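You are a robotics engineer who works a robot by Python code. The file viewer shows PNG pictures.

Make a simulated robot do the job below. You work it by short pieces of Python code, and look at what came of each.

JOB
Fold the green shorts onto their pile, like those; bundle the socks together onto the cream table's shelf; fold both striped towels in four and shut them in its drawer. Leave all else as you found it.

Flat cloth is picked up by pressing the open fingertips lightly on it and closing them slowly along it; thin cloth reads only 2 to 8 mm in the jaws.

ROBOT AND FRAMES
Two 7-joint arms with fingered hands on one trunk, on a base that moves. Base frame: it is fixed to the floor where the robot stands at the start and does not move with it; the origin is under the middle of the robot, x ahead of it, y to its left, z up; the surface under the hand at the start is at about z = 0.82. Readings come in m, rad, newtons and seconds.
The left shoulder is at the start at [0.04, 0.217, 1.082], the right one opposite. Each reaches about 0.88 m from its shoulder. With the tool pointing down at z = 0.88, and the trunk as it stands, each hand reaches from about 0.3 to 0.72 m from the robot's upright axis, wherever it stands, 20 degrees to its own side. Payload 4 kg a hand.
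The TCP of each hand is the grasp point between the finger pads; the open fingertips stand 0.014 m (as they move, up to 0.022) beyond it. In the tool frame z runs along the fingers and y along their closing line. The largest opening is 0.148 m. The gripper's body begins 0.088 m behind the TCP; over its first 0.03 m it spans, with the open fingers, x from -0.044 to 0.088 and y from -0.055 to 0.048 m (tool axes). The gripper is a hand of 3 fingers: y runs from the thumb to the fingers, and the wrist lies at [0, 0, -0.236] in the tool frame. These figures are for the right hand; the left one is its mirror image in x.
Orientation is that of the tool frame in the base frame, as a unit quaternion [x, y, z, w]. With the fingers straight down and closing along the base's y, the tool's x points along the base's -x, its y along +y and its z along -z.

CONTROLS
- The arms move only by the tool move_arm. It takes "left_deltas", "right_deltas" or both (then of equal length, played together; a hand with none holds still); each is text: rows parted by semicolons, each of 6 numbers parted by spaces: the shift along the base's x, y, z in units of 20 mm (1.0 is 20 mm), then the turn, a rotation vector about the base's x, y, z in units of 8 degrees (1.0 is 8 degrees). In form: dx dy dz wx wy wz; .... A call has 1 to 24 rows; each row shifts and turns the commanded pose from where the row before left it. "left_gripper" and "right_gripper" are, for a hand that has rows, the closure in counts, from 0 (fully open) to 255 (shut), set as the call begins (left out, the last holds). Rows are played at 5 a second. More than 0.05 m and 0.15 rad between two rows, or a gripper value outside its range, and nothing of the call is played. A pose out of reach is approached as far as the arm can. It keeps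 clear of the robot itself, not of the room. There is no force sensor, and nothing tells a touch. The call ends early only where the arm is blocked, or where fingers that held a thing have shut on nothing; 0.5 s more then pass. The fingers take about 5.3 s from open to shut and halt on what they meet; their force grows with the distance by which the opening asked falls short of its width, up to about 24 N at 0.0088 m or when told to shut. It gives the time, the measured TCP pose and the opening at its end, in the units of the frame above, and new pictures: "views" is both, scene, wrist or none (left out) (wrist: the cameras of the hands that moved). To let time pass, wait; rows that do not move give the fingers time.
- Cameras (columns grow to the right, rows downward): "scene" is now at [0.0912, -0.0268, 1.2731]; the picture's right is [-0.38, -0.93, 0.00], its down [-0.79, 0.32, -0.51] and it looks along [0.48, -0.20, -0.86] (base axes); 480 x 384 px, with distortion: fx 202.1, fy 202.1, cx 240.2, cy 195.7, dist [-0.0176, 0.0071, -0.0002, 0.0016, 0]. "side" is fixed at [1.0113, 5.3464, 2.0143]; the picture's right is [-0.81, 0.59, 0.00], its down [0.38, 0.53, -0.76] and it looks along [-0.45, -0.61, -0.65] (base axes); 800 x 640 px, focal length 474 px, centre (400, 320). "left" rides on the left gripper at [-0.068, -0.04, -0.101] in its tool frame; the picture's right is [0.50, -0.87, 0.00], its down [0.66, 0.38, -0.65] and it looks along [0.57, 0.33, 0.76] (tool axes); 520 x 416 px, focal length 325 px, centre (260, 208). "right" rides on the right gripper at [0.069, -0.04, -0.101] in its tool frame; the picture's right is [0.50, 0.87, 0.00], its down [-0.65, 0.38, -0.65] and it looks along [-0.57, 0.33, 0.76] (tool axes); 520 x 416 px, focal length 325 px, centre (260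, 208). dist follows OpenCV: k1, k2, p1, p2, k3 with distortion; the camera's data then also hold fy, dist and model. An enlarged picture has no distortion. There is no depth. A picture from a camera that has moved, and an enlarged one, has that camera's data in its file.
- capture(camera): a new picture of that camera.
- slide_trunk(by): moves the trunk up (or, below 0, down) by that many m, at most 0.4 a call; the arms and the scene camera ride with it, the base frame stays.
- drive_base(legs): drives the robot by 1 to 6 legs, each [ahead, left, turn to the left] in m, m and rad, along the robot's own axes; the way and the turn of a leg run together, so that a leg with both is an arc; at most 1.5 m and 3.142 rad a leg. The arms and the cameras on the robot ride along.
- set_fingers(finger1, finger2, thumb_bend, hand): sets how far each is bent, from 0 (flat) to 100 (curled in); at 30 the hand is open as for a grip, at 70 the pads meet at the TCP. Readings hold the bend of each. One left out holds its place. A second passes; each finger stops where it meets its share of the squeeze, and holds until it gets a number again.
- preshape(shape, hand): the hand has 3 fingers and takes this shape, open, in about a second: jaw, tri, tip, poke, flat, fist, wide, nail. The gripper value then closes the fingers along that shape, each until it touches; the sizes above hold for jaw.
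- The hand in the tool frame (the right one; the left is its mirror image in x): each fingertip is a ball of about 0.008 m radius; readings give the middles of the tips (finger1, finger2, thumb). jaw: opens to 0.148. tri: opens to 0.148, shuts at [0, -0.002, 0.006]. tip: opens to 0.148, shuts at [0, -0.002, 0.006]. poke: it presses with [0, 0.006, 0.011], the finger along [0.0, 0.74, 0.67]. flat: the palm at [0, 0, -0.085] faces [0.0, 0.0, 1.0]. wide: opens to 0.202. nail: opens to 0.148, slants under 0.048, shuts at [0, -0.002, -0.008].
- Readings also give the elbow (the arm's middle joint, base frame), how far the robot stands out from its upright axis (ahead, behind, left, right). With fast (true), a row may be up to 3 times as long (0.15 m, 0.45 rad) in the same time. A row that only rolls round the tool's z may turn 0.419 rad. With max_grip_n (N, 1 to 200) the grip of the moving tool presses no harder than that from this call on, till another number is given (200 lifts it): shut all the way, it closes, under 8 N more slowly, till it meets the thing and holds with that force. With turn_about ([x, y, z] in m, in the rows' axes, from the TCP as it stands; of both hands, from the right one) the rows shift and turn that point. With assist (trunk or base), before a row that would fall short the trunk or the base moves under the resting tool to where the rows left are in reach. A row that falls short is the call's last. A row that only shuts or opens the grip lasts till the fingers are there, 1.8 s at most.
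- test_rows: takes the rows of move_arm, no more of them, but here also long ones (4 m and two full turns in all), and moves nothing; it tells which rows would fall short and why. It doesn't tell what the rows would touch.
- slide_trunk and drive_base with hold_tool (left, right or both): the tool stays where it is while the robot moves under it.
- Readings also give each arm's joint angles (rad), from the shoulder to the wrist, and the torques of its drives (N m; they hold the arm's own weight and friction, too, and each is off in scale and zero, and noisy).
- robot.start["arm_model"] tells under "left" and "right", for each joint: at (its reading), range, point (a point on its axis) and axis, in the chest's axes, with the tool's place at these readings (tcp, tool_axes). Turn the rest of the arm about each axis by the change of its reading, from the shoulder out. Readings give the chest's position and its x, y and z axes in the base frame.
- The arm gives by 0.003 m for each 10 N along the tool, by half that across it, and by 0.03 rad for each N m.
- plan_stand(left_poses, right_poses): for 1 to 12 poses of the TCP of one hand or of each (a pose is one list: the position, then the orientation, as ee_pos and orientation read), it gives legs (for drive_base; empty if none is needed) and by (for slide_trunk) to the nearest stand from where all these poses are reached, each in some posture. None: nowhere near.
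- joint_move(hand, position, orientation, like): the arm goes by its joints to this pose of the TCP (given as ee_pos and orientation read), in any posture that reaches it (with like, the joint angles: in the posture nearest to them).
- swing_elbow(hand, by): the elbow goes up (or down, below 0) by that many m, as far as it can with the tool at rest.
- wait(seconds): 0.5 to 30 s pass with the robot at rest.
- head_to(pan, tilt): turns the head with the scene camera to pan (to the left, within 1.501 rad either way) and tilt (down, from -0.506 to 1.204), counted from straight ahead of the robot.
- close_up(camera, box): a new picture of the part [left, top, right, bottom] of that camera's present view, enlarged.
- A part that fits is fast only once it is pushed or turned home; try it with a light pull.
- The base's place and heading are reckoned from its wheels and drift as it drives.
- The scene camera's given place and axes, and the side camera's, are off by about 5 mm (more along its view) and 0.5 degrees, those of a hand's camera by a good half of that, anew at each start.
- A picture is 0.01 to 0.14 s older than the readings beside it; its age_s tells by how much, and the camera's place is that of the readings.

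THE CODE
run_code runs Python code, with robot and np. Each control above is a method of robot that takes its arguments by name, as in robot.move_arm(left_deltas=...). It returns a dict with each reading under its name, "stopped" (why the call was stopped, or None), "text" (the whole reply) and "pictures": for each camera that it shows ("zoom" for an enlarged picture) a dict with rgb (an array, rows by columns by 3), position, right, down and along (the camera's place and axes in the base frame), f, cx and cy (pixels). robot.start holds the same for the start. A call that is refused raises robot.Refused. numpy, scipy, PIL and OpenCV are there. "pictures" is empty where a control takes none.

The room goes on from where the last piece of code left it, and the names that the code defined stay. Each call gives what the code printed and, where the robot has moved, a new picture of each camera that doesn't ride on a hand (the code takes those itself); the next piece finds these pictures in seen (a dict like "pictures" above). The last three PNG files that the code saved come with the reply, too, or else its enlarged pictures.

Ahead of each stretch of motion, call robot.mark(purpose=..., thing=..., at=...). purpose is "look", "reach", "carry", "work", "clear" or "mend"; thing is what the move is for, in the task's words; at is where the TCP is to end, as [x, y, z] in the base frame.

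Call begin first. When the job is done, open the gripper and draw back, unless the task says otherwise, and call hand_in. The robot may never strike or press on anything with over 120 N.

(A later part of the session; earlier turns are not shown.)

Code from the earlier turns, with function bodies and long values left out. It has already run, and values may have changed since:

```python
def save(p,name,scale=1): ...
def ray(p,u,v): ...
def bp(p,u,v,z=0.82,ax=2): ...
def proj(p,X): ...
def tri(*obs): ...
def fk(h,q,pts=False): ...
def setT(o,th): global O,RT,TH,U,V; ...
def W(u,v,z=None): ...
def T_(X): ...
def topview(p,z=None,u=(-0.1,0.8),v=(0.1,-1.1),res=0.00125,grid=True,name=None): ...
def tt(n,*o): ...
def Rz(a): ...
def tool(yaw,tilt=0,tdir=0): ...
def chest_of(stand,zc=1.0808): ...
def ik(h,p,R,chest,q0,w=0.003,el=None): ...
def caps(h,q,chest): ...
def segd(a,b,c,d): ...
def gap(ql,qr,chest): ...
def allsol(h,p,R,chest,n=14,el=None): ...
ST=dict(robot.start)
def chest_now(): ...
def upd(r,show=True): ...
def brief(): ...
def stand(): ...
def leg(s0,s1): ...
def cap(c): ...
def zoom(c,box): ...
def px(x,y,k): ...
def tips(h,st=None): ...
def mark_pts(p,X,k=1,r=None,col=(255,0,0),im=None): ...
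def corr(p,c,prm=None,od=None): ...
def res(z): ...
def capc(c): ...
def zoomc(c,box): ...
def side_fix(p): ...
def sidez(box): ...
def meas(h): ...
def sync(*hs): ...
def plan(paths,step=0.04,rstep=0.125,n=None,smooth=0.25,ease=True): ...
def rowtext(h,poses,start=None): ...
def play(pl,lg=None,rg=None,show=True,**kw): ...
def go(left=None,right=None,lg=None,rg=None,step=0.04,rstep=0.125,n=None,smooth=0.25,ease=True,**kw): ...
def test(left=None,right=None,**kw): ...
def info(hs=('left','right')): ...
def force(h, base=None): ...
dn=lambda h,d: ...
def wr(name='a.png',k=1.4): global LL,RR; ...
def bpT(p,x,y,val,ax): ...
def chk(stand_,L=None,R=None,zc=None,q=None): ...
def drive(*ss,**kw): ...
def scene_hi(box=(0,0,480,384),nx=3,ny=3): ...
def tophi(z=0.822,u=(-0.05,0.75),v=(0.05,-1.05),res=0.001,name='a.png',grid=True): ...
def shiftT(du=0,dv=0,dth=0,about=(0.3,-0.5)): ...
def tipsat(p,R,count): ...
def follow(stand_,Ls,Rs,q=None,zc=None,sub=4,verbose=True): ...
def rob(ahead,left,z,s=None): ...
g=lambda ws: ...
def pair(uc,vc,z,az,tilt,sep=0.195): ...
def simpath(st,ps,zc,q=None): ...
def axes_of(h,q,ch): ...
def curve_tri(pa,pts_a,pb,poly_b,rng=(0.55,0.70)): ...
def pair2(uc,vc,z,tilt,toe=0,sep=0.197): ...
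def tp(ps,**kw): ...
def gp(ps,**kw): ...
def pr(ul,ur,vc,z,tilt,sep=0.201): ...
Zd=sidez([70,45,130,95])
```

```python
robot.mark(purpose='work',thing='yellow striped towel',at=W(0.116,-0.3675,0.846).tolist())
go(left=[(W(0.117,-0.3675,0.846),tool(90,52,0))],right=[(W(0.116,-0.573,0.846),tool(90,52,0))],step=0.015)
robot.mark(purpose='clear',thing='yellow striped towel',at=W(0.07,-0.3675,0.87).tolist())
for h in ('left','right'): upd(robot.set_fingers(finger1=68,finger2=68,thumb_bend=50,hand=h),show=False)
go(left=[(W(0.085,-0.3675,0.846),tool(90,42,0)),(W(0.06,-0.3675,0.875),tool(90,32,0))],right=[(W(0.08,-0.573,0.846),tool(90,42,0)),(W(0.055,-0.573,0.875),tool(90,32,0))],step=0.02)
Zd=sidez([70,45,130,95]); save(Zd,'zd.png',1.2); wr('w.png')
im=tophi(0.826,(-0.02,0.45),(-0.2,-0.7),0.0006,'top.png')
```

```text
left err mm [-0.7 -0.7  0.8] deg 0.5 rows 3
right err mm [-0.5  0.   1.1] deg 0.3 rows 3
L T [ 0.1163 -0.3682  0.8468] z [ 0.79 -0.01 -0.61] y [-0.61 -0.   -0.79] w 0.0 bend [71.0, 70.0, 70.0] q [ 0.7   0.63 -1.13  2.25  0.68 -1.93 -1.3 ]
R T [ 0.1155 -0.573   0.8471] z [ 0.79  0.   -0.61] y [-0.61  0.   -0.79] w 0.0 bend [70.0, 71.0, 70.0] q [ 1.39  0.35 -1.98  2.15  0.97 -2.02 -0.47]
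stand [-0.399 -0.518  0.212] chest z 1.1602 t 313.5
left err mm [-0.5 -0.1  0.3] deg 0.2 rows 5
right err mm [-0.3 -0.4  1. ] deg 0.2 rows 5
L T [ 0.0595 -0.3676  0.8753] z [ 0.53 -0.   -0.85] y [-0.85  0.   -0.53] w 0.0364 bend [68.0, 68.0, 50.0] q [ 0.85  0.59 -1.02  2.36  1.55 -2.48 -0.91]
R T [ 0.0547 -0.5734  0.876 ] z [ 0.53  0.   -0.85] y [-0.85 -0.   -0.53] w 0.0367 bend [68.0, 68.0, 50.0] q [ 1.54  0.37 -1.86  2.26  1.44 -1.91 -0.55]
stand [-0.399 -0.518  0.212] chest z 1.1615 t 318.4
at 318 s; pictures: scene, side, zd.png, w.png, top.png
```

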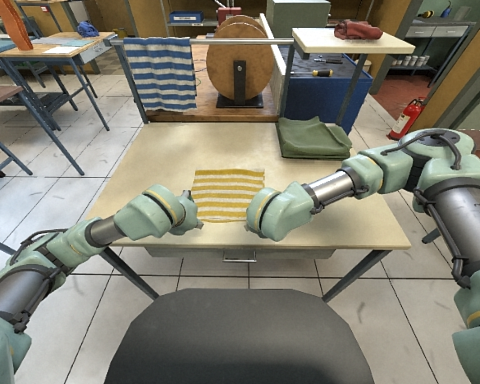

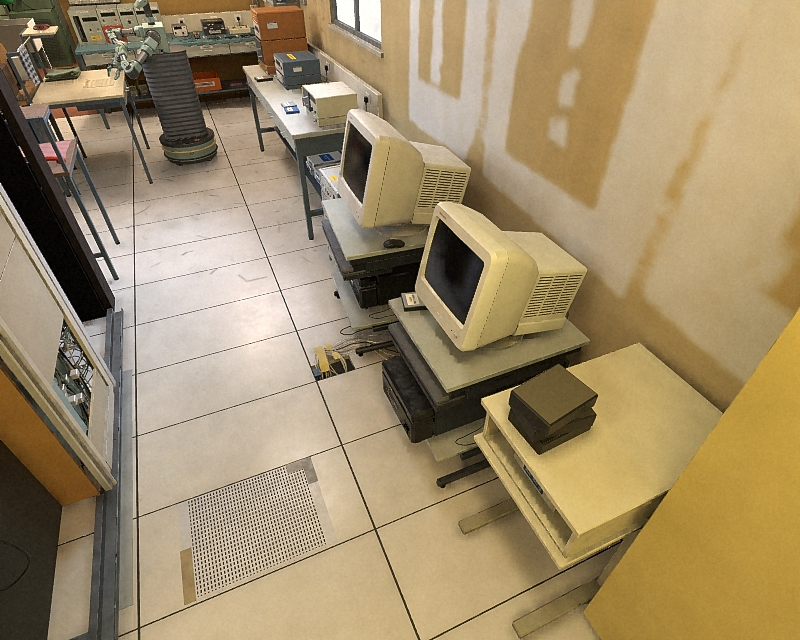

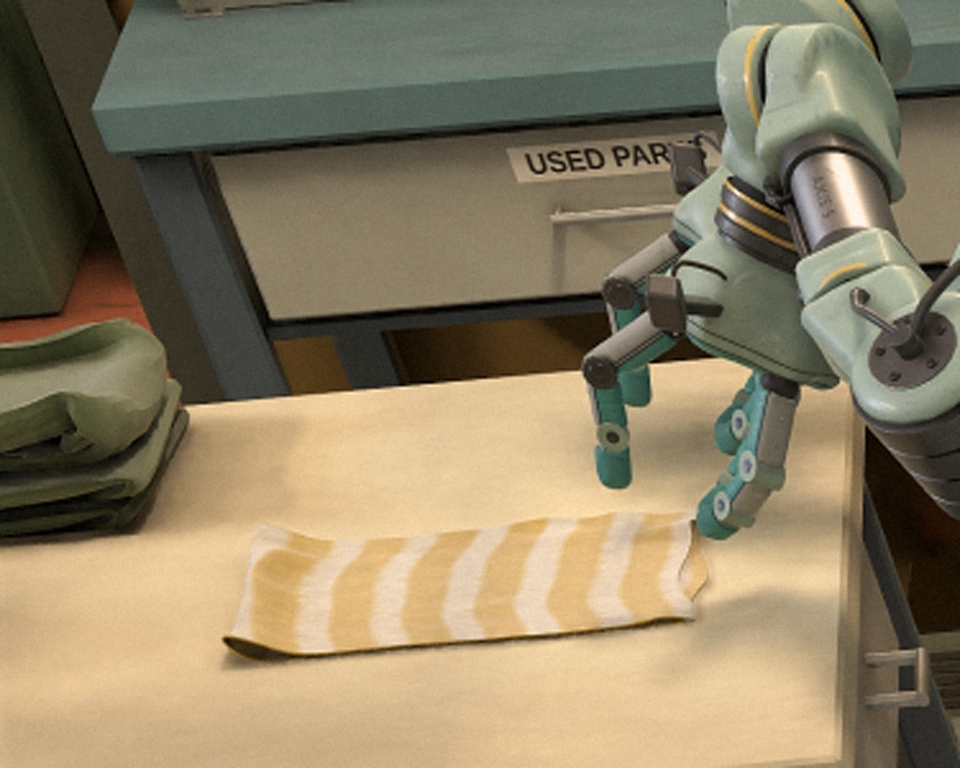

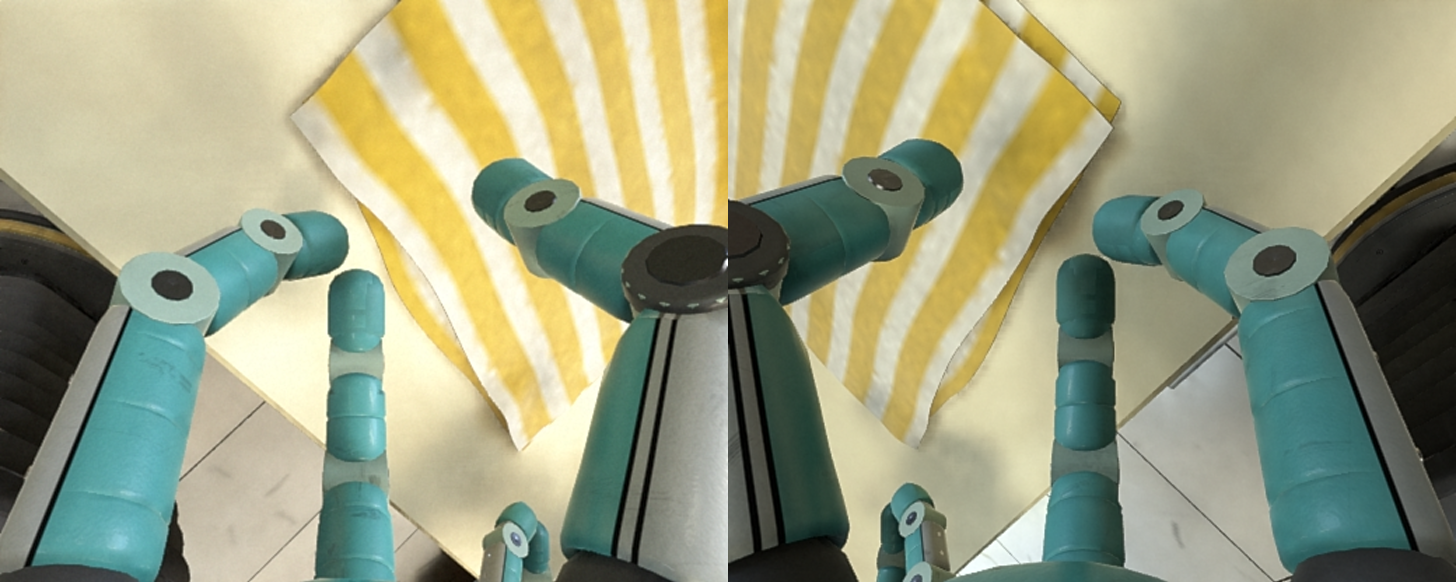

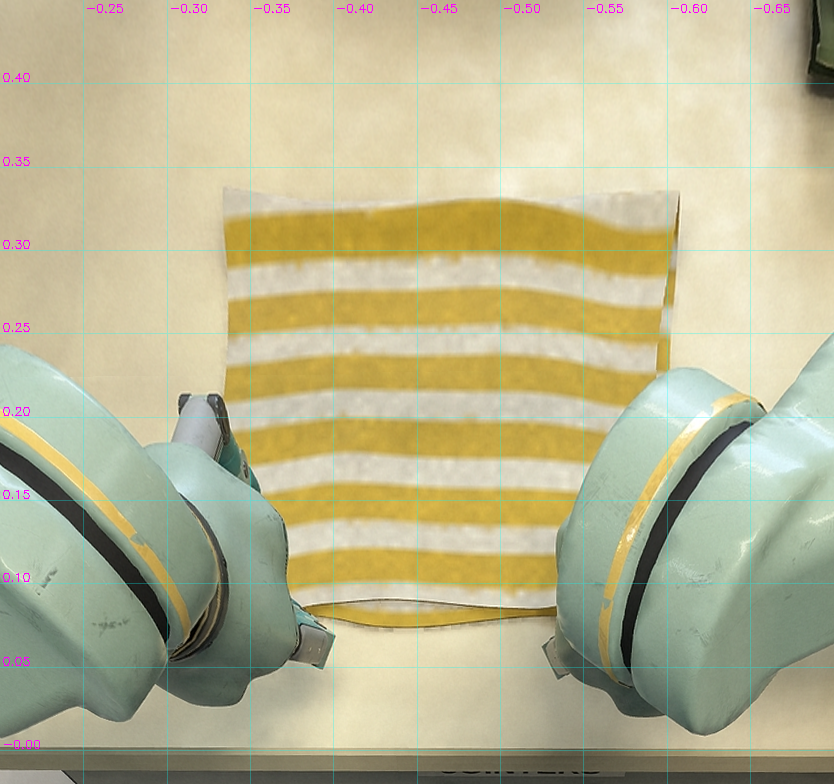

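```python
R0=tool(0,1.2,-90)
for st in [(-0.27,-0.56,0),(-0.27,-0.62,0),(-0.30,-0.50,-15),(-0.30,-0.42,-20),(-0.31,-0.36,-30),(-0.31,-0.45,-30)]:
    for zc in (1.161,):
        print(st,zc)
        Ls=[(W(0.2,-0.38,0.92),tool(45,15,0)),(W(0.294,-0.4425,0.835),R0),(W(0.294,-0.4425,0.98),R0)]
        Rs=[(W(0.08,-0.53,0.92),tool(45,15,0)),(W(0.118,-0.4425,0.835),R0),(W(0.118,-0.4425,0.98),R0)]
        follow(st,Ls,Rs,zc=zc)
```

```text
(-0.27, -0.56, 0) 1.161
0  l [ 1.35  0.74 -1.33  2.14  1.92 -2.06 -1.9 ] e0.000/0.00 r [ 1.43  0.1  -1.5   2.22  2.11 -2.31  0.55] e0.000/0.00 gap 0.070
1  l [ 1.03  0.28 -0.87  1.37  1.87 -2.44 -2.98] e0.000/0.00 r [ 1.31 -0.08 -1.57  1.61  1.97 -1.99  0.77] e0.000/0.00 gap -0.001
2  l [ 1.51  0.39 -1.28  1.4   2.3  -2.27 -2.9 ] e0.000/0.00 r [ 1.56 -0.1  -1.38  1.64  2.37 -2.23  0.95] e0.000/0.00 gap 0.021
(-0.27, -0.62, 0) 1.161
0  l [ 1.29  0.9  -1.25  2.14  1.91 -2.03 -2.08] e0.000/0.00 r [ 1.43 -0.06 -1.5   2.04  2.09 -2.31  0.54] e0.000/0.00 gap 0.070
1  l [ 0.94  0.33 -0.67  1.41  1.92 -2.65 -2.98] e0.000/0.00 r [ 1.31 -0.25 -1.57  1.39  1.96 -1.97  0.71] e0.000/0.00 gap -0.024
2  l [ 1.47  0.51 -1.2   1.44  2.32 -2.36 -2.94] e0.000/0.00 r [ 1.57 -0.26 -1.39  1.41  2.33 -2.21  0.89] e0.000/0.00 gap 0.009
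(-0.3, -0.5, -15) 1.161
0  l [ 1.3   0.89 -1.28  2.21  1.96 -2.14 -1.69] e0.000/0.00 r [ 1.42  0.06 -1.48  2.08  1.98 -2.18  0.11] e0.000/0.00 gap 0.070
1  l [ 1.21  0.58 -1.24  1.45  1.93 -2.   -2.98] e0.000/0.00 r [ 1.32 -0.21 -1.57  1.44  1.96 -1.96  0.46] e0.000/0.00 gap 0.030
2  l [ 1.48  0.59 -1.24  1.48  2.32 -2.31 -2.74] e0.000/0.00 r [ 1.57 -0.22 -1.39  1.47  2.33 -2.21  0.64] e0.000/0.00 gap 0.034
(-0.3, -0.42, -20) 1.161
0  l [ 1.35  0.78 -1.34  2.18  2.   -2.19 -1.47] e0.000/0.00 r [ 1.42  0.21 -1.46  2.14  1.95 -2.12 -0.11] e0.000/0.00 gap 0.070
1  l [ 1.32  0.54 -1.43  1.41  1.95 -1.85 -2.92] e0.000/0.00 r [ 1.32 -0.09 -1.57  1.56  1.96 -1.96  0.37] e0.000/0.00 gap 0.042
2  l [ 1.5   0.53 -1.26  1.44  2.3  -2.28 -2.65] e0.000/0.00 r [ 1.56 -0.11 -1.38  1.58  2.35 -2.23  0.56] e0.000/0.00 gap 0.044
(-0.31, -0.36, -30) 1.161
0  l [ 1.34  0.83 -1.32  2.18  2.03 -2.24 -1.32] e0.000/0.00 r [ 1.42  0.2  -1.45  2.01  1.89 -2.01 -0.45] e0.000/0.00 gap 0.070
1  l [ 1.3   0.63 -1.39  1.42  1.95 -1.86 -2.82] e0.000/0.00 r [ 1.33 -0.15 -1.57  1.45  1.95 -1.94  0.13] e0.000/0.00 gap 0.049
2  l [ 1.48  0.62 -1.23  1.45  2.31 -2.31 -2.54] e0.000/0.00 r [ 1.57 -0.16 -1.39  1.47  2.32 -2.22  0.32] e0.000/0.00 gap 0.051
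(-0.31, -0.45, -30) 1.161
0  l [ 1.21  1.1  -1.18  2.33  2.01 -2.2  -1.48] e0.000/0.00 r [ 1.42 -0.04 -1.47  1.93  1.9  -2.07 -0.26] e0.000/0.00 gap 0.070
1  l [ 1.21  0.85 -1.3   1.61  1.95 -1.89 -2.87] e0.000/0.00 r [ 1.31 -0.37 -1.59  1.28  1.94 -1.95  0.19] e0.000/0.00 gap 0.045
2  l [ 1.4   0.84 -1.12  1.63  2.39 -2.4  -2.53] e0.000/0.00 r [ 1.61 -0.38 -1.43  1.31  2.3  -2.14  0.34] e0.000/0.00 gap 0.047
at 318 s; pictures: none, as the robot has not moved
```

```python
for st in [(-0.31,-0.42,-20),(-0.34,-0.40,-25),(-0.37,-0.38,-25),(-0.34,-0.34,-30)]:
    for zc in (1.0,1.08,1.161):
        print(st,zc)
        Ls=[(W(0.294,-0.4425,0.835),R0),(W(0.294,-0.4425,0.98),R0)]
        Rs=[(W(0.118,-0.4425,0.835),R0),(W(0.118,-0.4425,0.98),R0)]
        follow(st,Ls,Rs,zc=zc,sub=6)
```

```text
(-0.31, -0.42, -20) 1.0
0  l [ 1.49  0.5  -1.19  1.38  2.34 -2.39 -2.62] e0.000/0.00 r [ 1.58 -0.12 -1.35  1.53  2.39 -2.27  0.55] e0.000/0.00 gap 0.041
1  l [ 1.77  0.41 -1.18  1.15  2.84 -2.84 -2.31] e0.000/0.00 r [ 1.84 -0.17 -1.19  1.32  2.82 -2.6   0.72] e0.000/0.00 gap 0.033
(-0.31, -0.42, -20) 1.08
0  l [ 1.41  0.53 -1.32  1.4   2.13 -2.09 -2.81] e0.000/0.00 r [ 1.45 -0.11 -1.46  1.55  2.17 -2.12  0.45] e0.000/0.00 gap 0.041
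1  l [ 1.6   0.47 -1.15  1.3   2.56 -2.61 -2.46] e0.000/0.00 r [ 1.69 -0.14 -1.27  1.46  2.57 -2.4   0.63] e0.000/0.00 gap 0.039
(-0.31, -0.42, -20) 1.161
0  l [ 1.35  0.53 -1.48  1.36  1.96 -1.8  -2.97] e0.000/0.00 r [ 1.32 -0.1  -1.56  1.51  1.96 -1.96  0.33] e0.000/0.00 gap 0.040
1  l [ 1.49  0.51 -1.24  1.39  2.29 -2.3  -2.68] e0.000/0.00 r [ 1.56 -0.12 -1.38  1.54  2.34 -2.23  0.53] e0.000/0.00 gap 0.041
(-0.34, -0.4, -25) 1.0
0  l [ 1.49  0.54 -1.15  1.28  2.31 -2.41 -2.66] e0.000/0.00 r [ 1.59 -0.21 -1.35  1.33  2.34 -2.26  0.34] e0.000/0.00 gap 0.036
1  l [ 1.78  0.44 -1.19  1.04  2.79 -2.84 -2.38] e0.000/0.00 r [ 1.85 -0.27 -1.19  1.09  2.74 -2.6   0.49] e0.000/0.00 gap 0.026
(-0.34, -0.4, -25) 1.08
0  l [ 1.4   0.57 -1.29  1.31  2.11 -2.1  -2.86] e0.000/0.00 r [ 1.46 -0.2  -1.45  1.36  2.14 -2.1   0.25] e0.000/0.00 gap 0.037
1  l [ 1.6   0.5  -1.12  1.21  2.52 -2.64 -2.5 ] e0.000/0.00 r [ 1.7  -0.23 -1.28  1.26  2.51 -2.39  0.41] e0.000/0.00 gap 0.033
(-0.34, -0.4, -25) 1.161
0  l [ 1.26  0.55 -1.28  1.26  1.92 -1.93 -2.98] e0.000/0.00 r [ 1.33 -0.19 -1.55  1.31  1.94 -1.94  0.13] e0.000/0.00 gap 0.033
1  l [ 1.49  0.55 -1.22  1.29  2.27 -2.31 -2.72] e0.000/0.00 r [ 1.57 -0.2  -1.38  1.34  2.3  -2.22  0.32] e0.000/0.00 gap 0.036
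(-0.37, -0.38, -25) 1.0
0  l [ 1.52  0.43 -1.16  1.04  2.22 -2.36 -2.83] e0.000/0.00 r [ 1.59 -0.22 -1.35  1.19  2.31 -2.26  0.2 ] e0.000/0.00 gap 0.023
1  l [ 1.78  0.3  -1.1   0.73  2.59 -2.84 -2.59] e0.000/0.00 r [ 1.86 -0.29 -1.19  0.93  2.68 -2.61  0.35] e0.000/0.00 gap 0.003
(-0.37, -0.38, -25) 1.08
0  l [ 1.41  0.46 -1.24  1.07  2.05 -2.11 -2.98] e0.000/0.00 r [ 1.46 -0.2  -1.44  1.22  2.12 -2.08  0.1 ] e0.000/0.00 gap 0.024
1  l [ 1.63  0.39 -1.13  0.95  2.38 -2.56 -2.72] e0.000/0.00 r [ 1.71 -0.24 -1.28  1.11  2.47 -2.4   0.27] e0.000/0.00 gap 0.018
(-0.37, -0.38, -25) 1.161
0  l [ 1.03  0.27 -0.55  1.06  1.59 -2.45 -2.98] e0.006/0.01 r [ 1.34 -0.2  -1.54  1.17  1.94 -1.91 -0.02] e0.000/0.00 gap -0.004
1  l [ 1.51  0.45 -1.22  1.05  2.19 -2.27 -2.88] e0.000/0.00 r [ 1.57 -0.21 -1.38  1.2   2.27 -2.21  0.18] e0.000/0.00 gap 0.024
(-0.34, -0.34, -30) 1.0
0  l [ 1.49  0.52 -1.16  1.23  2.29 -2.4  -2.61] e0.000/0.00 r [ 1.59 -0.17 -1.35  1.33  2.34 -2.27  0.22] e0.000/0.00 gap 0.041
1  l [ 1.78  0.42 -1.18  0.98  2.75 -2.84 -2.33] e0.000/0.00 r [ 1.85 -0.24 -1.19  1.09  2.74 -2.61  0.38] e0.000/0.00 gap 0.032
(-0.34, -0.34, -30) 1.08
0  l [ 1.41  0.55 -1.29  1.26  2.1  -2.09 -2.8 ] e0.000/0.00 r [ 1.46 -0.16 -1.45  1.35  2.13 -2.1   0.12] e0.000/0.00 gap 0.042
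1  l [ 1.6   0.48 -1.12  1.16  2.49 -2.62 -2.46] e0.000/0.00 r [ 1.7  -0.19 -1.28  1.25  2.51 -2.4   0.29] e0.000/0.00 gap 0.039
(-0.34, -0.34, -30) 1.161
0  l [ 1.35  0.54 -1.46  1.21  1.96 -1.79 -2.96] e0.000/0.00 r [ 1.33 -0.16 -1.55  1.31  1.94 -1.93 -0.  ] e0.000/0.00 gap 0.041
1  l [ 1.49  0.53 -1.22  1.25  2.25 -2.3  -2.67] e0.000/0.00 r [ 1.57 -0.17 -1.38  1.34  2.3  -2.22  0.19] e0.000/0.00 gap 0.042
at 318 s; pictures: none, as the robot has not moved
```

```python
def rel(pose,s_to,dz=0,s_from=None):
    """pose meant for stand s_to -> the same pose relative to the robot at its present stand"""
    s_from=stand() if s_from is None else s_from
    p,R=pose; d=Rz(np.radians(s_from[2]-s_to[2]))
    return (W(s_from[0],s_from[1],0)+d@(p-W(s_to[0],s_to[1],0))+np.array([0,0,dz]), d@R)
SP=(-0.30,-0.42,-20)
PL=(W(0.294,-0.4425,0.89),R0); PR=(W(0.118,-0.4425,0.89),R0)
a,b=rel(PL,SP,0.09),rel(PR,SP,0.09); print(T_(a[0]),T_(b[0]))
r=test(left=[(W(0.10,-0.37,0.93),tool(70,20,0)),a],right=[(W(0.03,-0.55,0.93),tool(70,20,0)),b])
if 'every row is in reach' in r['text']:
    robot.mark(purpose='reach',thing='yellow striped towel',at=W(0.294,-0.4425,0.832).tolist())
    go(left=[(W(0.10,-0.37,0.93),tool(70,20,0)),a],right=[(W(0.03,-0.55,0.93),tool(70,20,0)),b])
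    drive(SP)
    upd(robot.slide_trunk(by=-0.09)); sync()
    S=capc('scene'); save(S,'s.png',2); wr('w.png')
```

```text
[ 0.1665 -0.334   0.98  ] [ 0.0014 -0.3948  0.98  ]
12 rows: every row is in reach
left fingertips at the last pose, as now bent (base frame): [[0.478, 0.024, 0.974], [0.458, 0.021, 0.974], [0.475, -0.028, 0.975]]
right fingertips at the last pose, as now bent (base frame): [[0.285, -0.002, 0.974], [0.304, 0.001, 0.974], [0.301, -0.051, 0.975]]
left err mm [-0.9 -0.3  0.7] deg 0.5 rows 12
right err mm [0.  0.2 0.7] deg 0.2 rows 12
L T [ 0.1656 -0.3342  0.9807] z [ 0.01 -0.03 -1.  ] y [-0.34  0.94 -0.03] w 0.0364 bend [68.0, 68.0, 50.0] q [ 1.39  0.49 -1.05  1.45  2.37 -2.54 -2.47]
R T [ 0.0014 -0.3946  0.9807] z [ 0.   -0.02 -1.  ] y [-0.34  0.94 -0.02] w 0.0367 bend [68.0, 68.0, 50.0] q [ 1.88 -0.1  -1.75  1.59  2.37 -1.66  0.22]
stand [-0.399 -0.518  0.212] chest z 1.1618 t 321.5
L T [ 0.2905 -0.4416  0.9809] z [-0.   -0.03 -1.  ] y [-0.    1.   -0.03] w 0.0364 bend [68.0, 68.0, 50.0] q [ 1.39  0.49 -1.05  1.45  2.37 -2.54 -2.47]
R T [ 0.1159 -0.4416  0.981 ] z [-0.   -0.02 -1.  ] y [-0.    1.   -0.02] w 0.0367 bend [68.0, 68.0, 50.0] q [ 1.88 -0.1  -1.75  1.6   2.37 -1.66  0.22]
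stand [ -0.303  -0.419 -20.013] chest z 1.1618 t 323.8
L T [ 0.2906 -0.4416  0.8924] z [-0.   -0.03 -1.  ] y [-0.    1.   -0.03] w 0.0364 bend [68.0, 68.0, 50.0] q [ 1.4   0.49 -1.05  1.45  2.37 -2.54 -2.47]
R T [ 0.1162 -0.4415  0.8925] z [-0.   -0.02 -1.  ] y [-0.    1.   -0.02] w 0.0367 bend [68.0, 68.0, 50.0] q [ 1.88 -0.1  -1.75  1.59  2.38 -1.66  0.22]
stand [ -0.303  -0.419 -20.013] chest z 1.0717 t 325.5
at 326 s; pictures: scene, side, s.png, w.png
```

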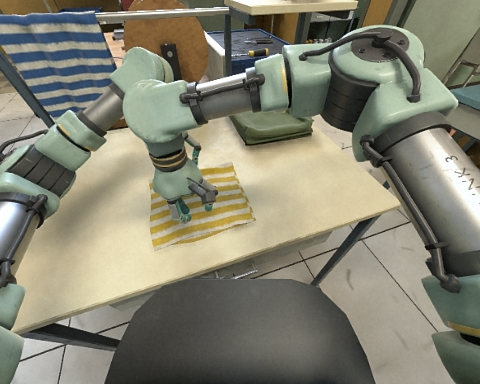

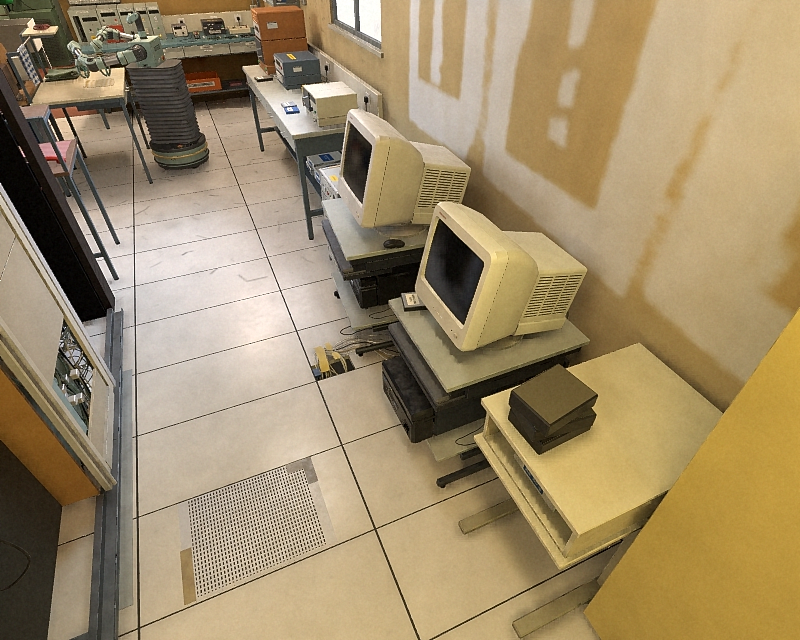

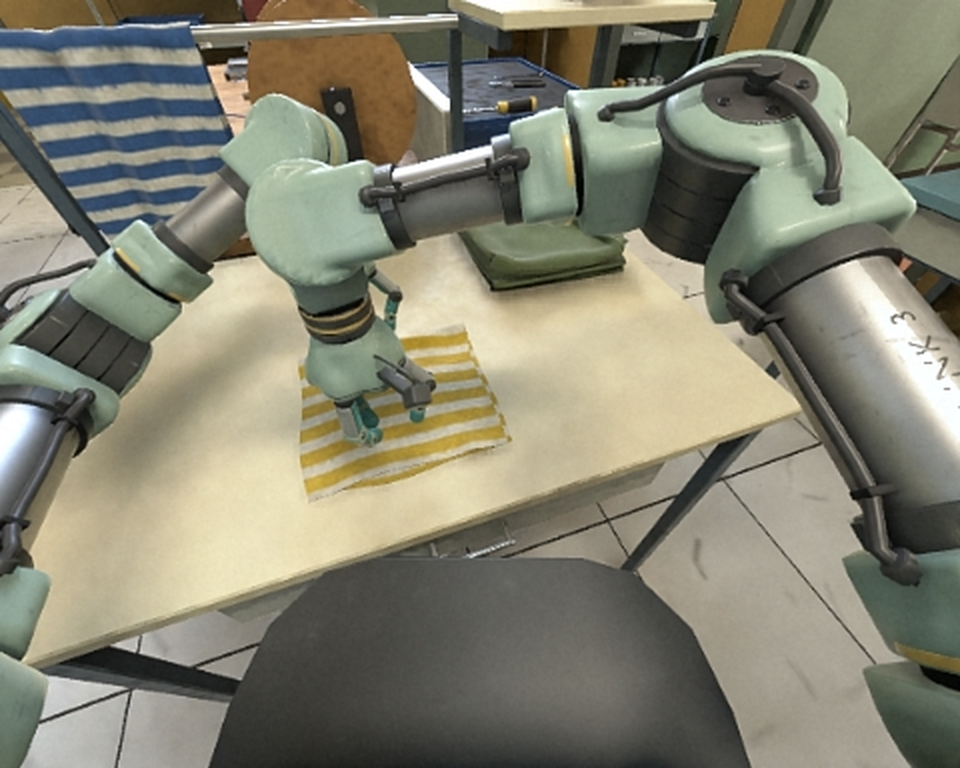

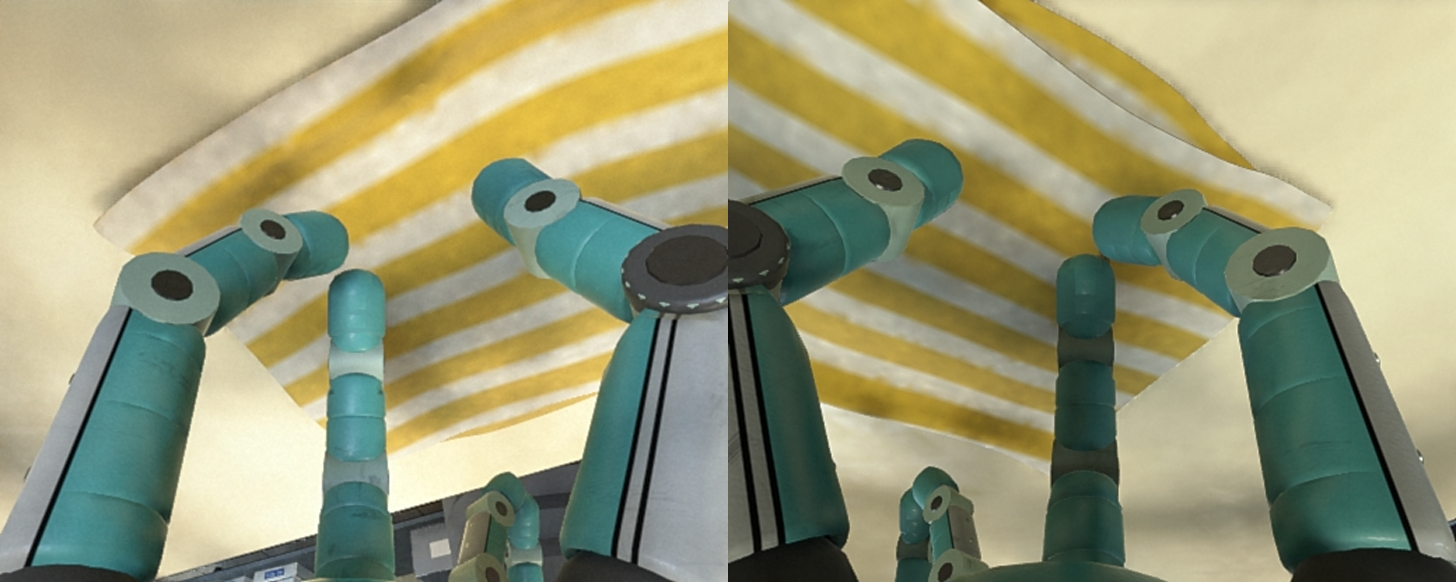

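```python
im=tophi(0.825,(-0.02,0.45),(-0.2,-0.7),0.0006,'top.png')
print('L cam: far-left corner',bpT(LL,*px(94,224,1.4),0.835,2).round(3),'left edge',[bpT(LL,*px(x,y,1.4),0.824,2).round(3)[:2] for x,y in [(228,325),(290,397)]],'far edge',bpT(LL,*px(440,2,1.4),0.828,2).round(3))
print('R cam: near-left corner',bpT(RR,*px(1335-728,207,1.4),0.825,2).round(3),'left edge',[bpT(RR,*px(x-728,y,1.4),0.824,2).round(3)[:2] for x,y in [(1232,320),(1120,408)]])
print({k:T_(v).round(3) for k,v in ST.items() if 'elbow' in k})
```

```text
L cam: far-left corner [ 0.326 -0.346  0.835] left edge [array([ 0.25 , -0.345]), array([ 0.185, -0.337])] far edge [ 0.324 -0.494  0.828]
R cam: near-left corner [ 0.079 -0.342  0.825] left edge [array([ 0.152, -0.334]), array([ 0.246, -0.342])]
{'left_elbow': array([ 0.17 , -0.201,  1.028]), 'right_elbow': array([ 0.007, -0.69 ,  1.179])}
at 326 s; pictures: top.png
```

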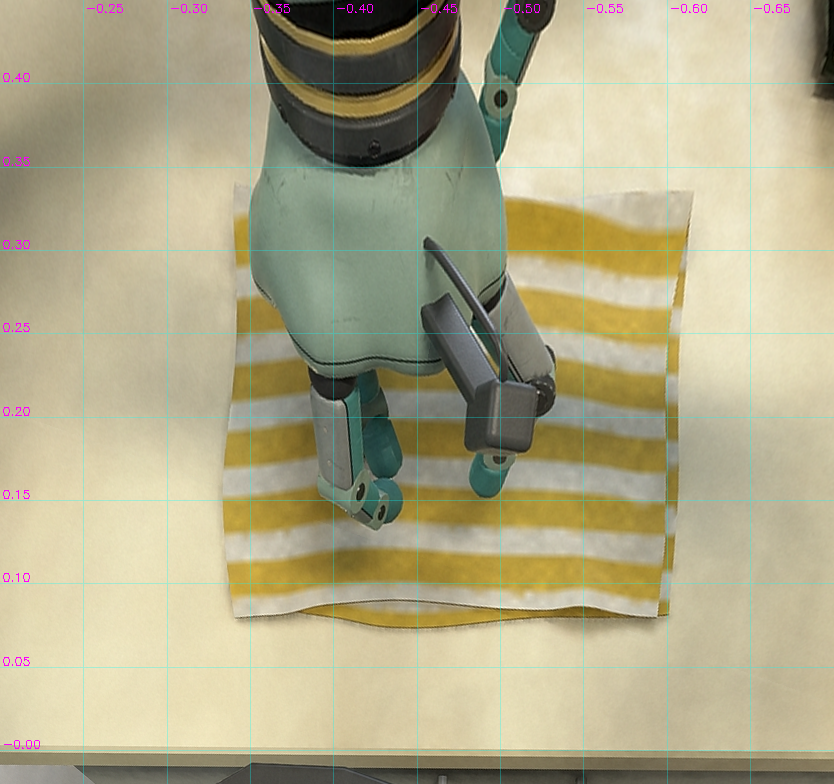

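```python
for h in ('left','right'): upd(robot.set_fingers(finger1=67,finger2=67,thumb_bend=42,hand=h),show=False)
R0=tool(-2,1.2,-90)
go(left=[(W(0.288,-0.4495,0.8335),R0)],right=[(W(0.122,-0.4425,0.8335),R0)],step=0.02)
info(); wr('w.png')
```

```text
left err mm [-0.1  0.9  2.4] deg 0.2 rows 4
right err mm [-0.1  0.2  2.6] deg 0.3 rows 4
L T [ 0.2879 -0.4486  0.8359] z [ 0.   -0.02 -1.  ] y [ 0.03  1.   -0.02] w 0.0513 bend [68.0, 68.0, 43.0] q [ 1.25  0.45 -0.99  1.46  2.2  -2.51 -2.56]
R T [ 0.1219 -0.4423  0.8361] z [ 0.   -0.02 -1.  ] y [ 0.04  1.   -0.02] w 0.0513 bend [68.0, 67.0, 44.0] q [ 1.78 -0.12 -1.81  1.58  2.24 -1.59  0.24]
stand [ -0.303  -0.419 -20.013] chest z 1.0719 t 328.8
left tips [[0.2991, -0.4437, 0.8301], [0.2777, -0.442, 0.8319], [0.2853, -0.509, 0.8305]] tq [19.45, 2.04, 2.77, 1.34, 0.01, -0.01, 0.18] loc [[-0.011, 0.0054, 0.0057], [0.0105, 0.0064, 0.0038], [0.0006, -0.0603, 0.0066]]
right tips [[0.1102, -0.4357, 0.8304], [0.134, -0.436, 0.8311], [0.1193, -0.5014, 0.8311]] tq [13.7, 1.22, 4.17, -2.03, -0.15, -0.37, 0.04] loc [[0.012, 0.0063, 0.0055], [-0.0118, 0.0069, 0.0049], [0.0004, -0.059, 0.0064]]
at 329 s; pictures: scene, side, w.png
```

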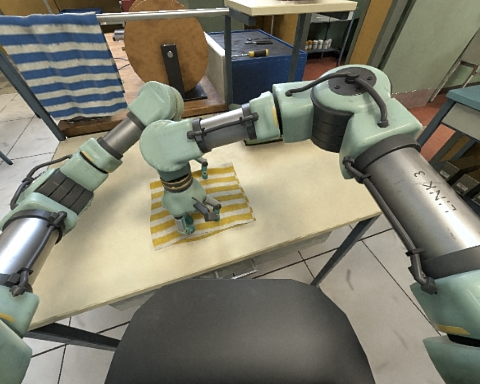

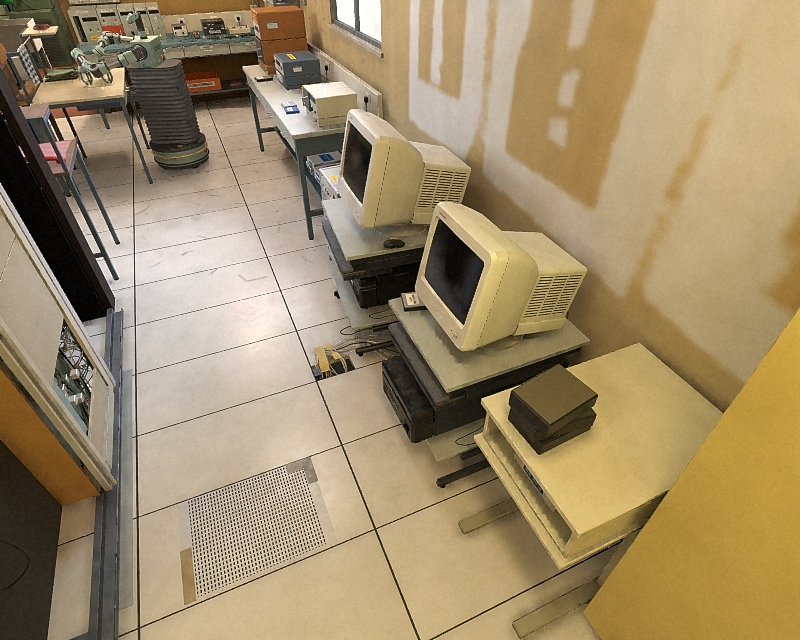

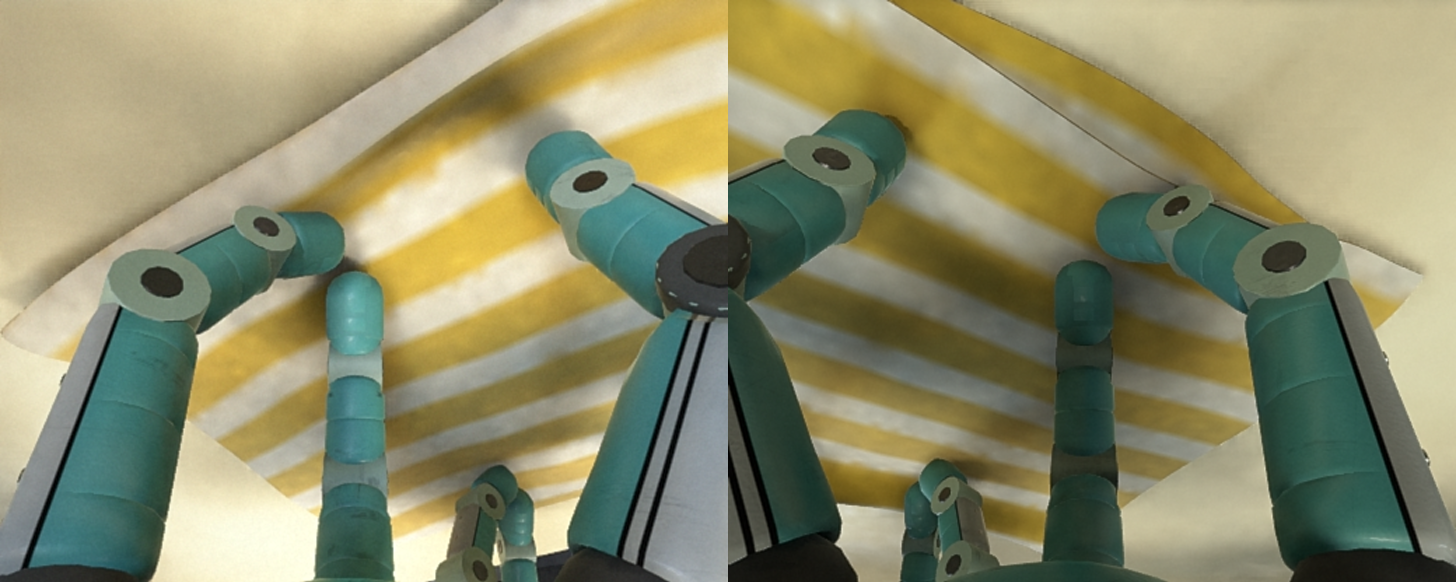

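```python
robot.mark(purpose='work',thing='yellow striped towel',at=W(0.288,-0.4495,0.836).tolist())
try:
    upd(robot.set_fingers(thumb_bend=56,hand='both'),show=False); both=True
except Exception as e:
    print('refused',e); both=False
    for h in ('right','left'): upd(robot.set_fingers(thumb_bend=56,hand=h),show=False)
info(); wr('w.png')
im=tophi(0.825,(-0.02,0.45),(-0.2,-0.7),0.0006,'top.png')
```

```text
refused name a hand and at least one of finger1, finger2, thumb_bend, and nothing else
left tips [[0.2991, -0.4436, 0.8312], [0.2777, -0.4432, 0.8319], [0.2864, -0.4862, 0.8297]] tq [18.9, 2.68, 3.96, 1.12, -0.16, -0.18, 0.06] loc [[-0.0109, 0.0068, 0.0046], [0.0105, 0.0064, 0.0038], [0.0002, -0.0362, 0.0069]]
right tips [[0.1112, -0.4361, 0.8309], [0.1331, -0.437, 0.8313], [0.1198, -0.4762, 0.8311]] tq [14.61, -0.21, 4.01, -1.83, -0.24, -0.28, 0.11] loc [[0.0109, 0.0057, 0.0049], [-0.011, 0.0057, 0.0046], [0.0007, -0.034, 0.0057]]
at 331 s; pictures: scene, side, w.png, top.png
```

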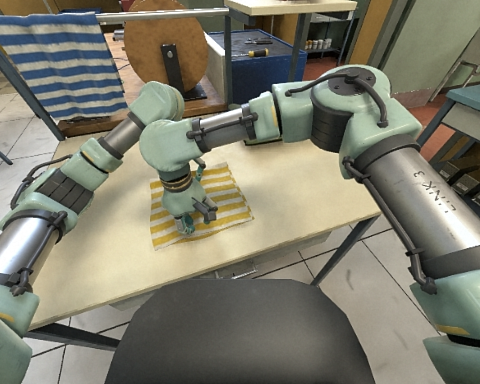

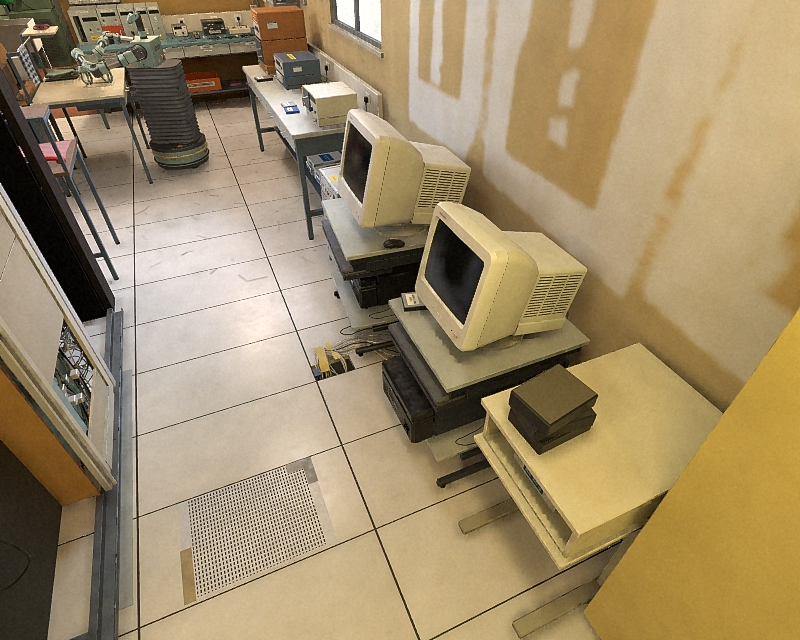

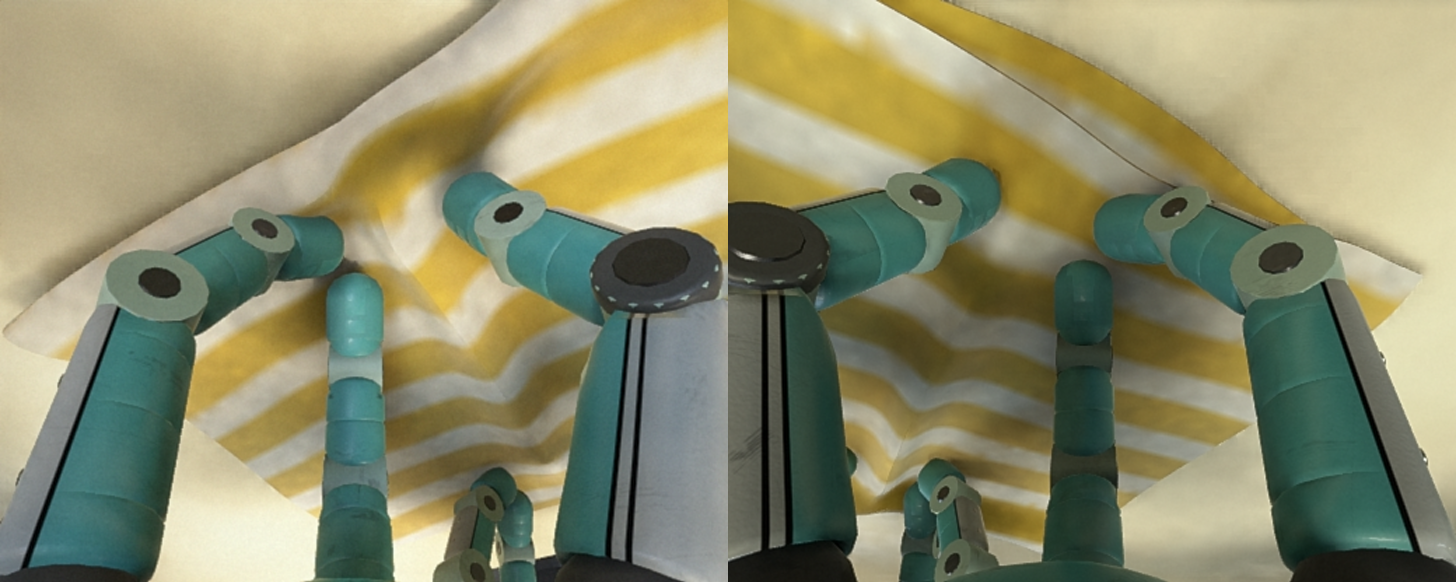

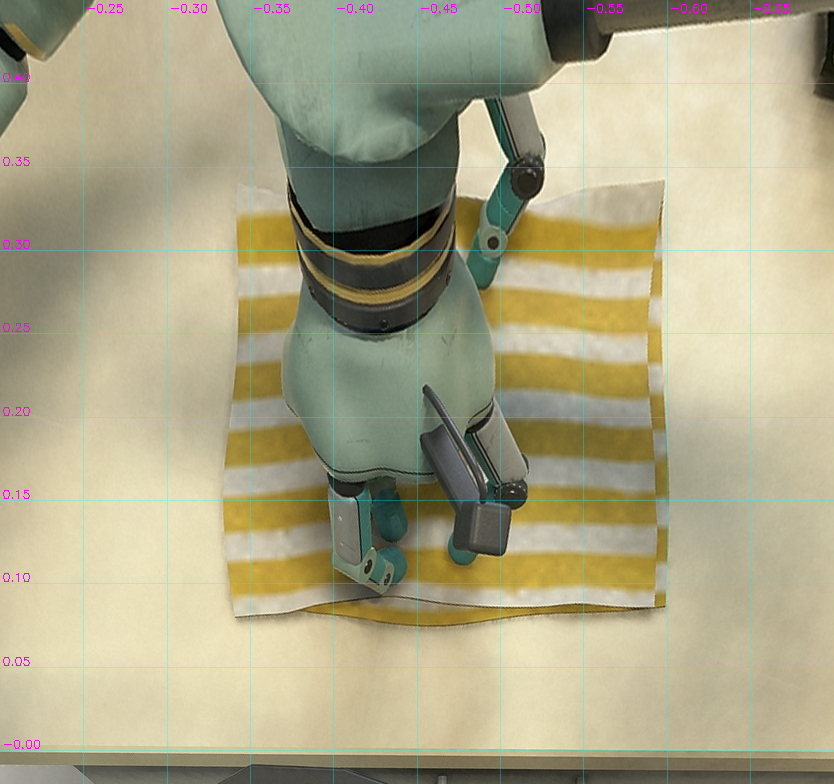

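```python
robot.mark(purpose='mend',thing='yellow striped towel',at=W(0.122,-0.4415,0.832).tolist())
upd(robot.set_fingers(thumb_bend=43,hand='right'),show=False)
go(left=[(W(0.288,-0.4495,0.8325),tool(-2,1.2,-90))],right=[(W(0.122,-0.4405,0.8315),tool(-2,-2.0,-90))])
info()
```

```text
left err mm [-0.2 -0.3  3.4] deg 0.3 rows 1
right err mm [ 0.2 -1.2  4.8] deg 1.2 rows 1
L T [ 0.2878 -0.4498  0.8359] z [ 0.   -0.02 -1.  ] y [ 0.04  1.   -0.02] w 0.0289 bend [68.0, 68.0, 56.0] q [ 1.25  0.45 -0.98  1.46  2.2  -2.51 -2.56]
R T [ 0.1222 -0.4417  0.8363] z [ 0.01  0.01 -1.  ] y [0.04 1.   0.01] w 0.05 bend [68.0, 67.0, 44.0] q [ 1.76 -0.09 -1.79  1.6   2.22 -1.57  0.23]
stand [ -0.303  -0.419 -20.013] chest z 1.0718 t 332.3
left tips [[0.299, -0.4435, 0.8312], [0.2776, -0.4431, 0.8319], [0.2863, -0.4861, 0.8298]] tq [18.95, 2.34, 3.38, 0.25, -0.23, -0.26, 0.1] loc [[-0.0109, 0.0068, 0.0046], [0.0105, 0.0064, 0.0038], [0.0002, -0.0362, 0.0069]]
right tips [[0.1113, -0.4352, 0.8308], [0.1341, -0.4358, 0.8309], [0.1205, -0.4991, 0.8293]] tq [13.43, -1.27, 3.3, -1.91, -0.21, 0.39, 0.05] loc [[0.0111, 0.0059, 0.0055], [-0.0117, 0.0062, 0.0056], [-0.0006, -0.0576, 0.0061]]
at 332 s; pictures: scene, side
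```

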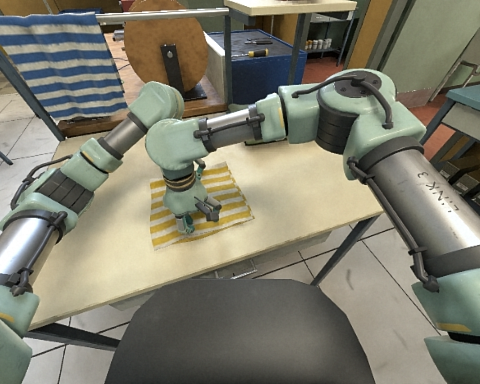

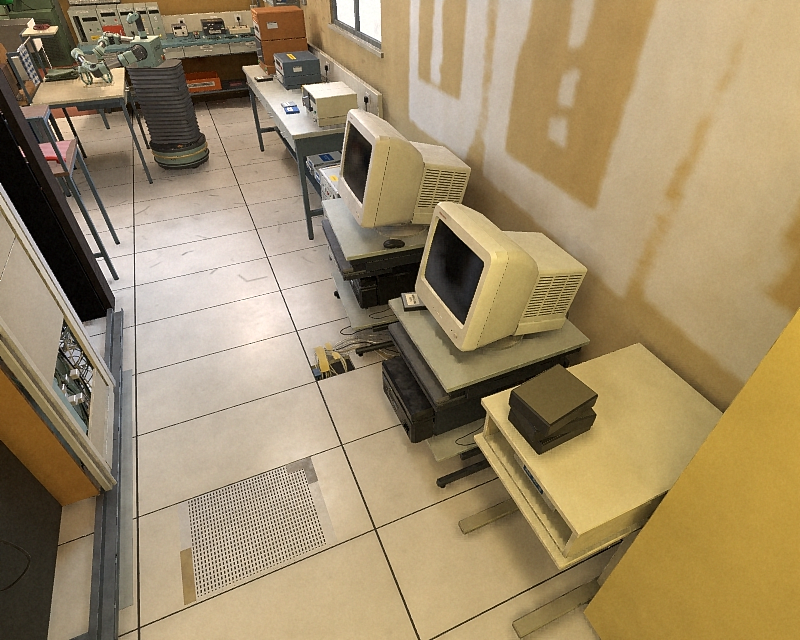

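```python
robot.mark(purpose='work',thing='yellow striped towel',at=W(0.122,-0.4415,0.836).tolist())
upd(robot.set_fingers(thumb_bend=58,hand='right'),show=False)
info(); wr('w.png')
im=tophi(0.825,(-0.02,0.45),(-0.2,-0.7),0.0006,'top.png')
```

```text
left tips [[0.2991, -0.4437, 0.8312], [0.2777, -0.4433, 0.8319], [0.2864, -0.4863, 0.8298]] tq [19.45, 1.94, 3.08, 0.92, -0.07, -0.15, 0.14] loc [[-0.0109, 0.0068, 0.0046], [0.0105, 0.0064, 0.0038], [0.0002, -0.0362, 0.0069]]
right tips [[0.1117, -0.4358, 0.831], [0.1339, -0.4357, 0.8306], [0.1208, -0.476, 0.8307]] tq [12.19, -1.0, 4.34, -1.14, -0.06, 0.85, 0.12] loc [[0.0111, 0.0059, 0.0055], [-0.0111, 0.0068, 0.0061], [0.0004, -0.0339, 0.0052]]
at 333 s; pictures: scene, side, w.png, top.png
```

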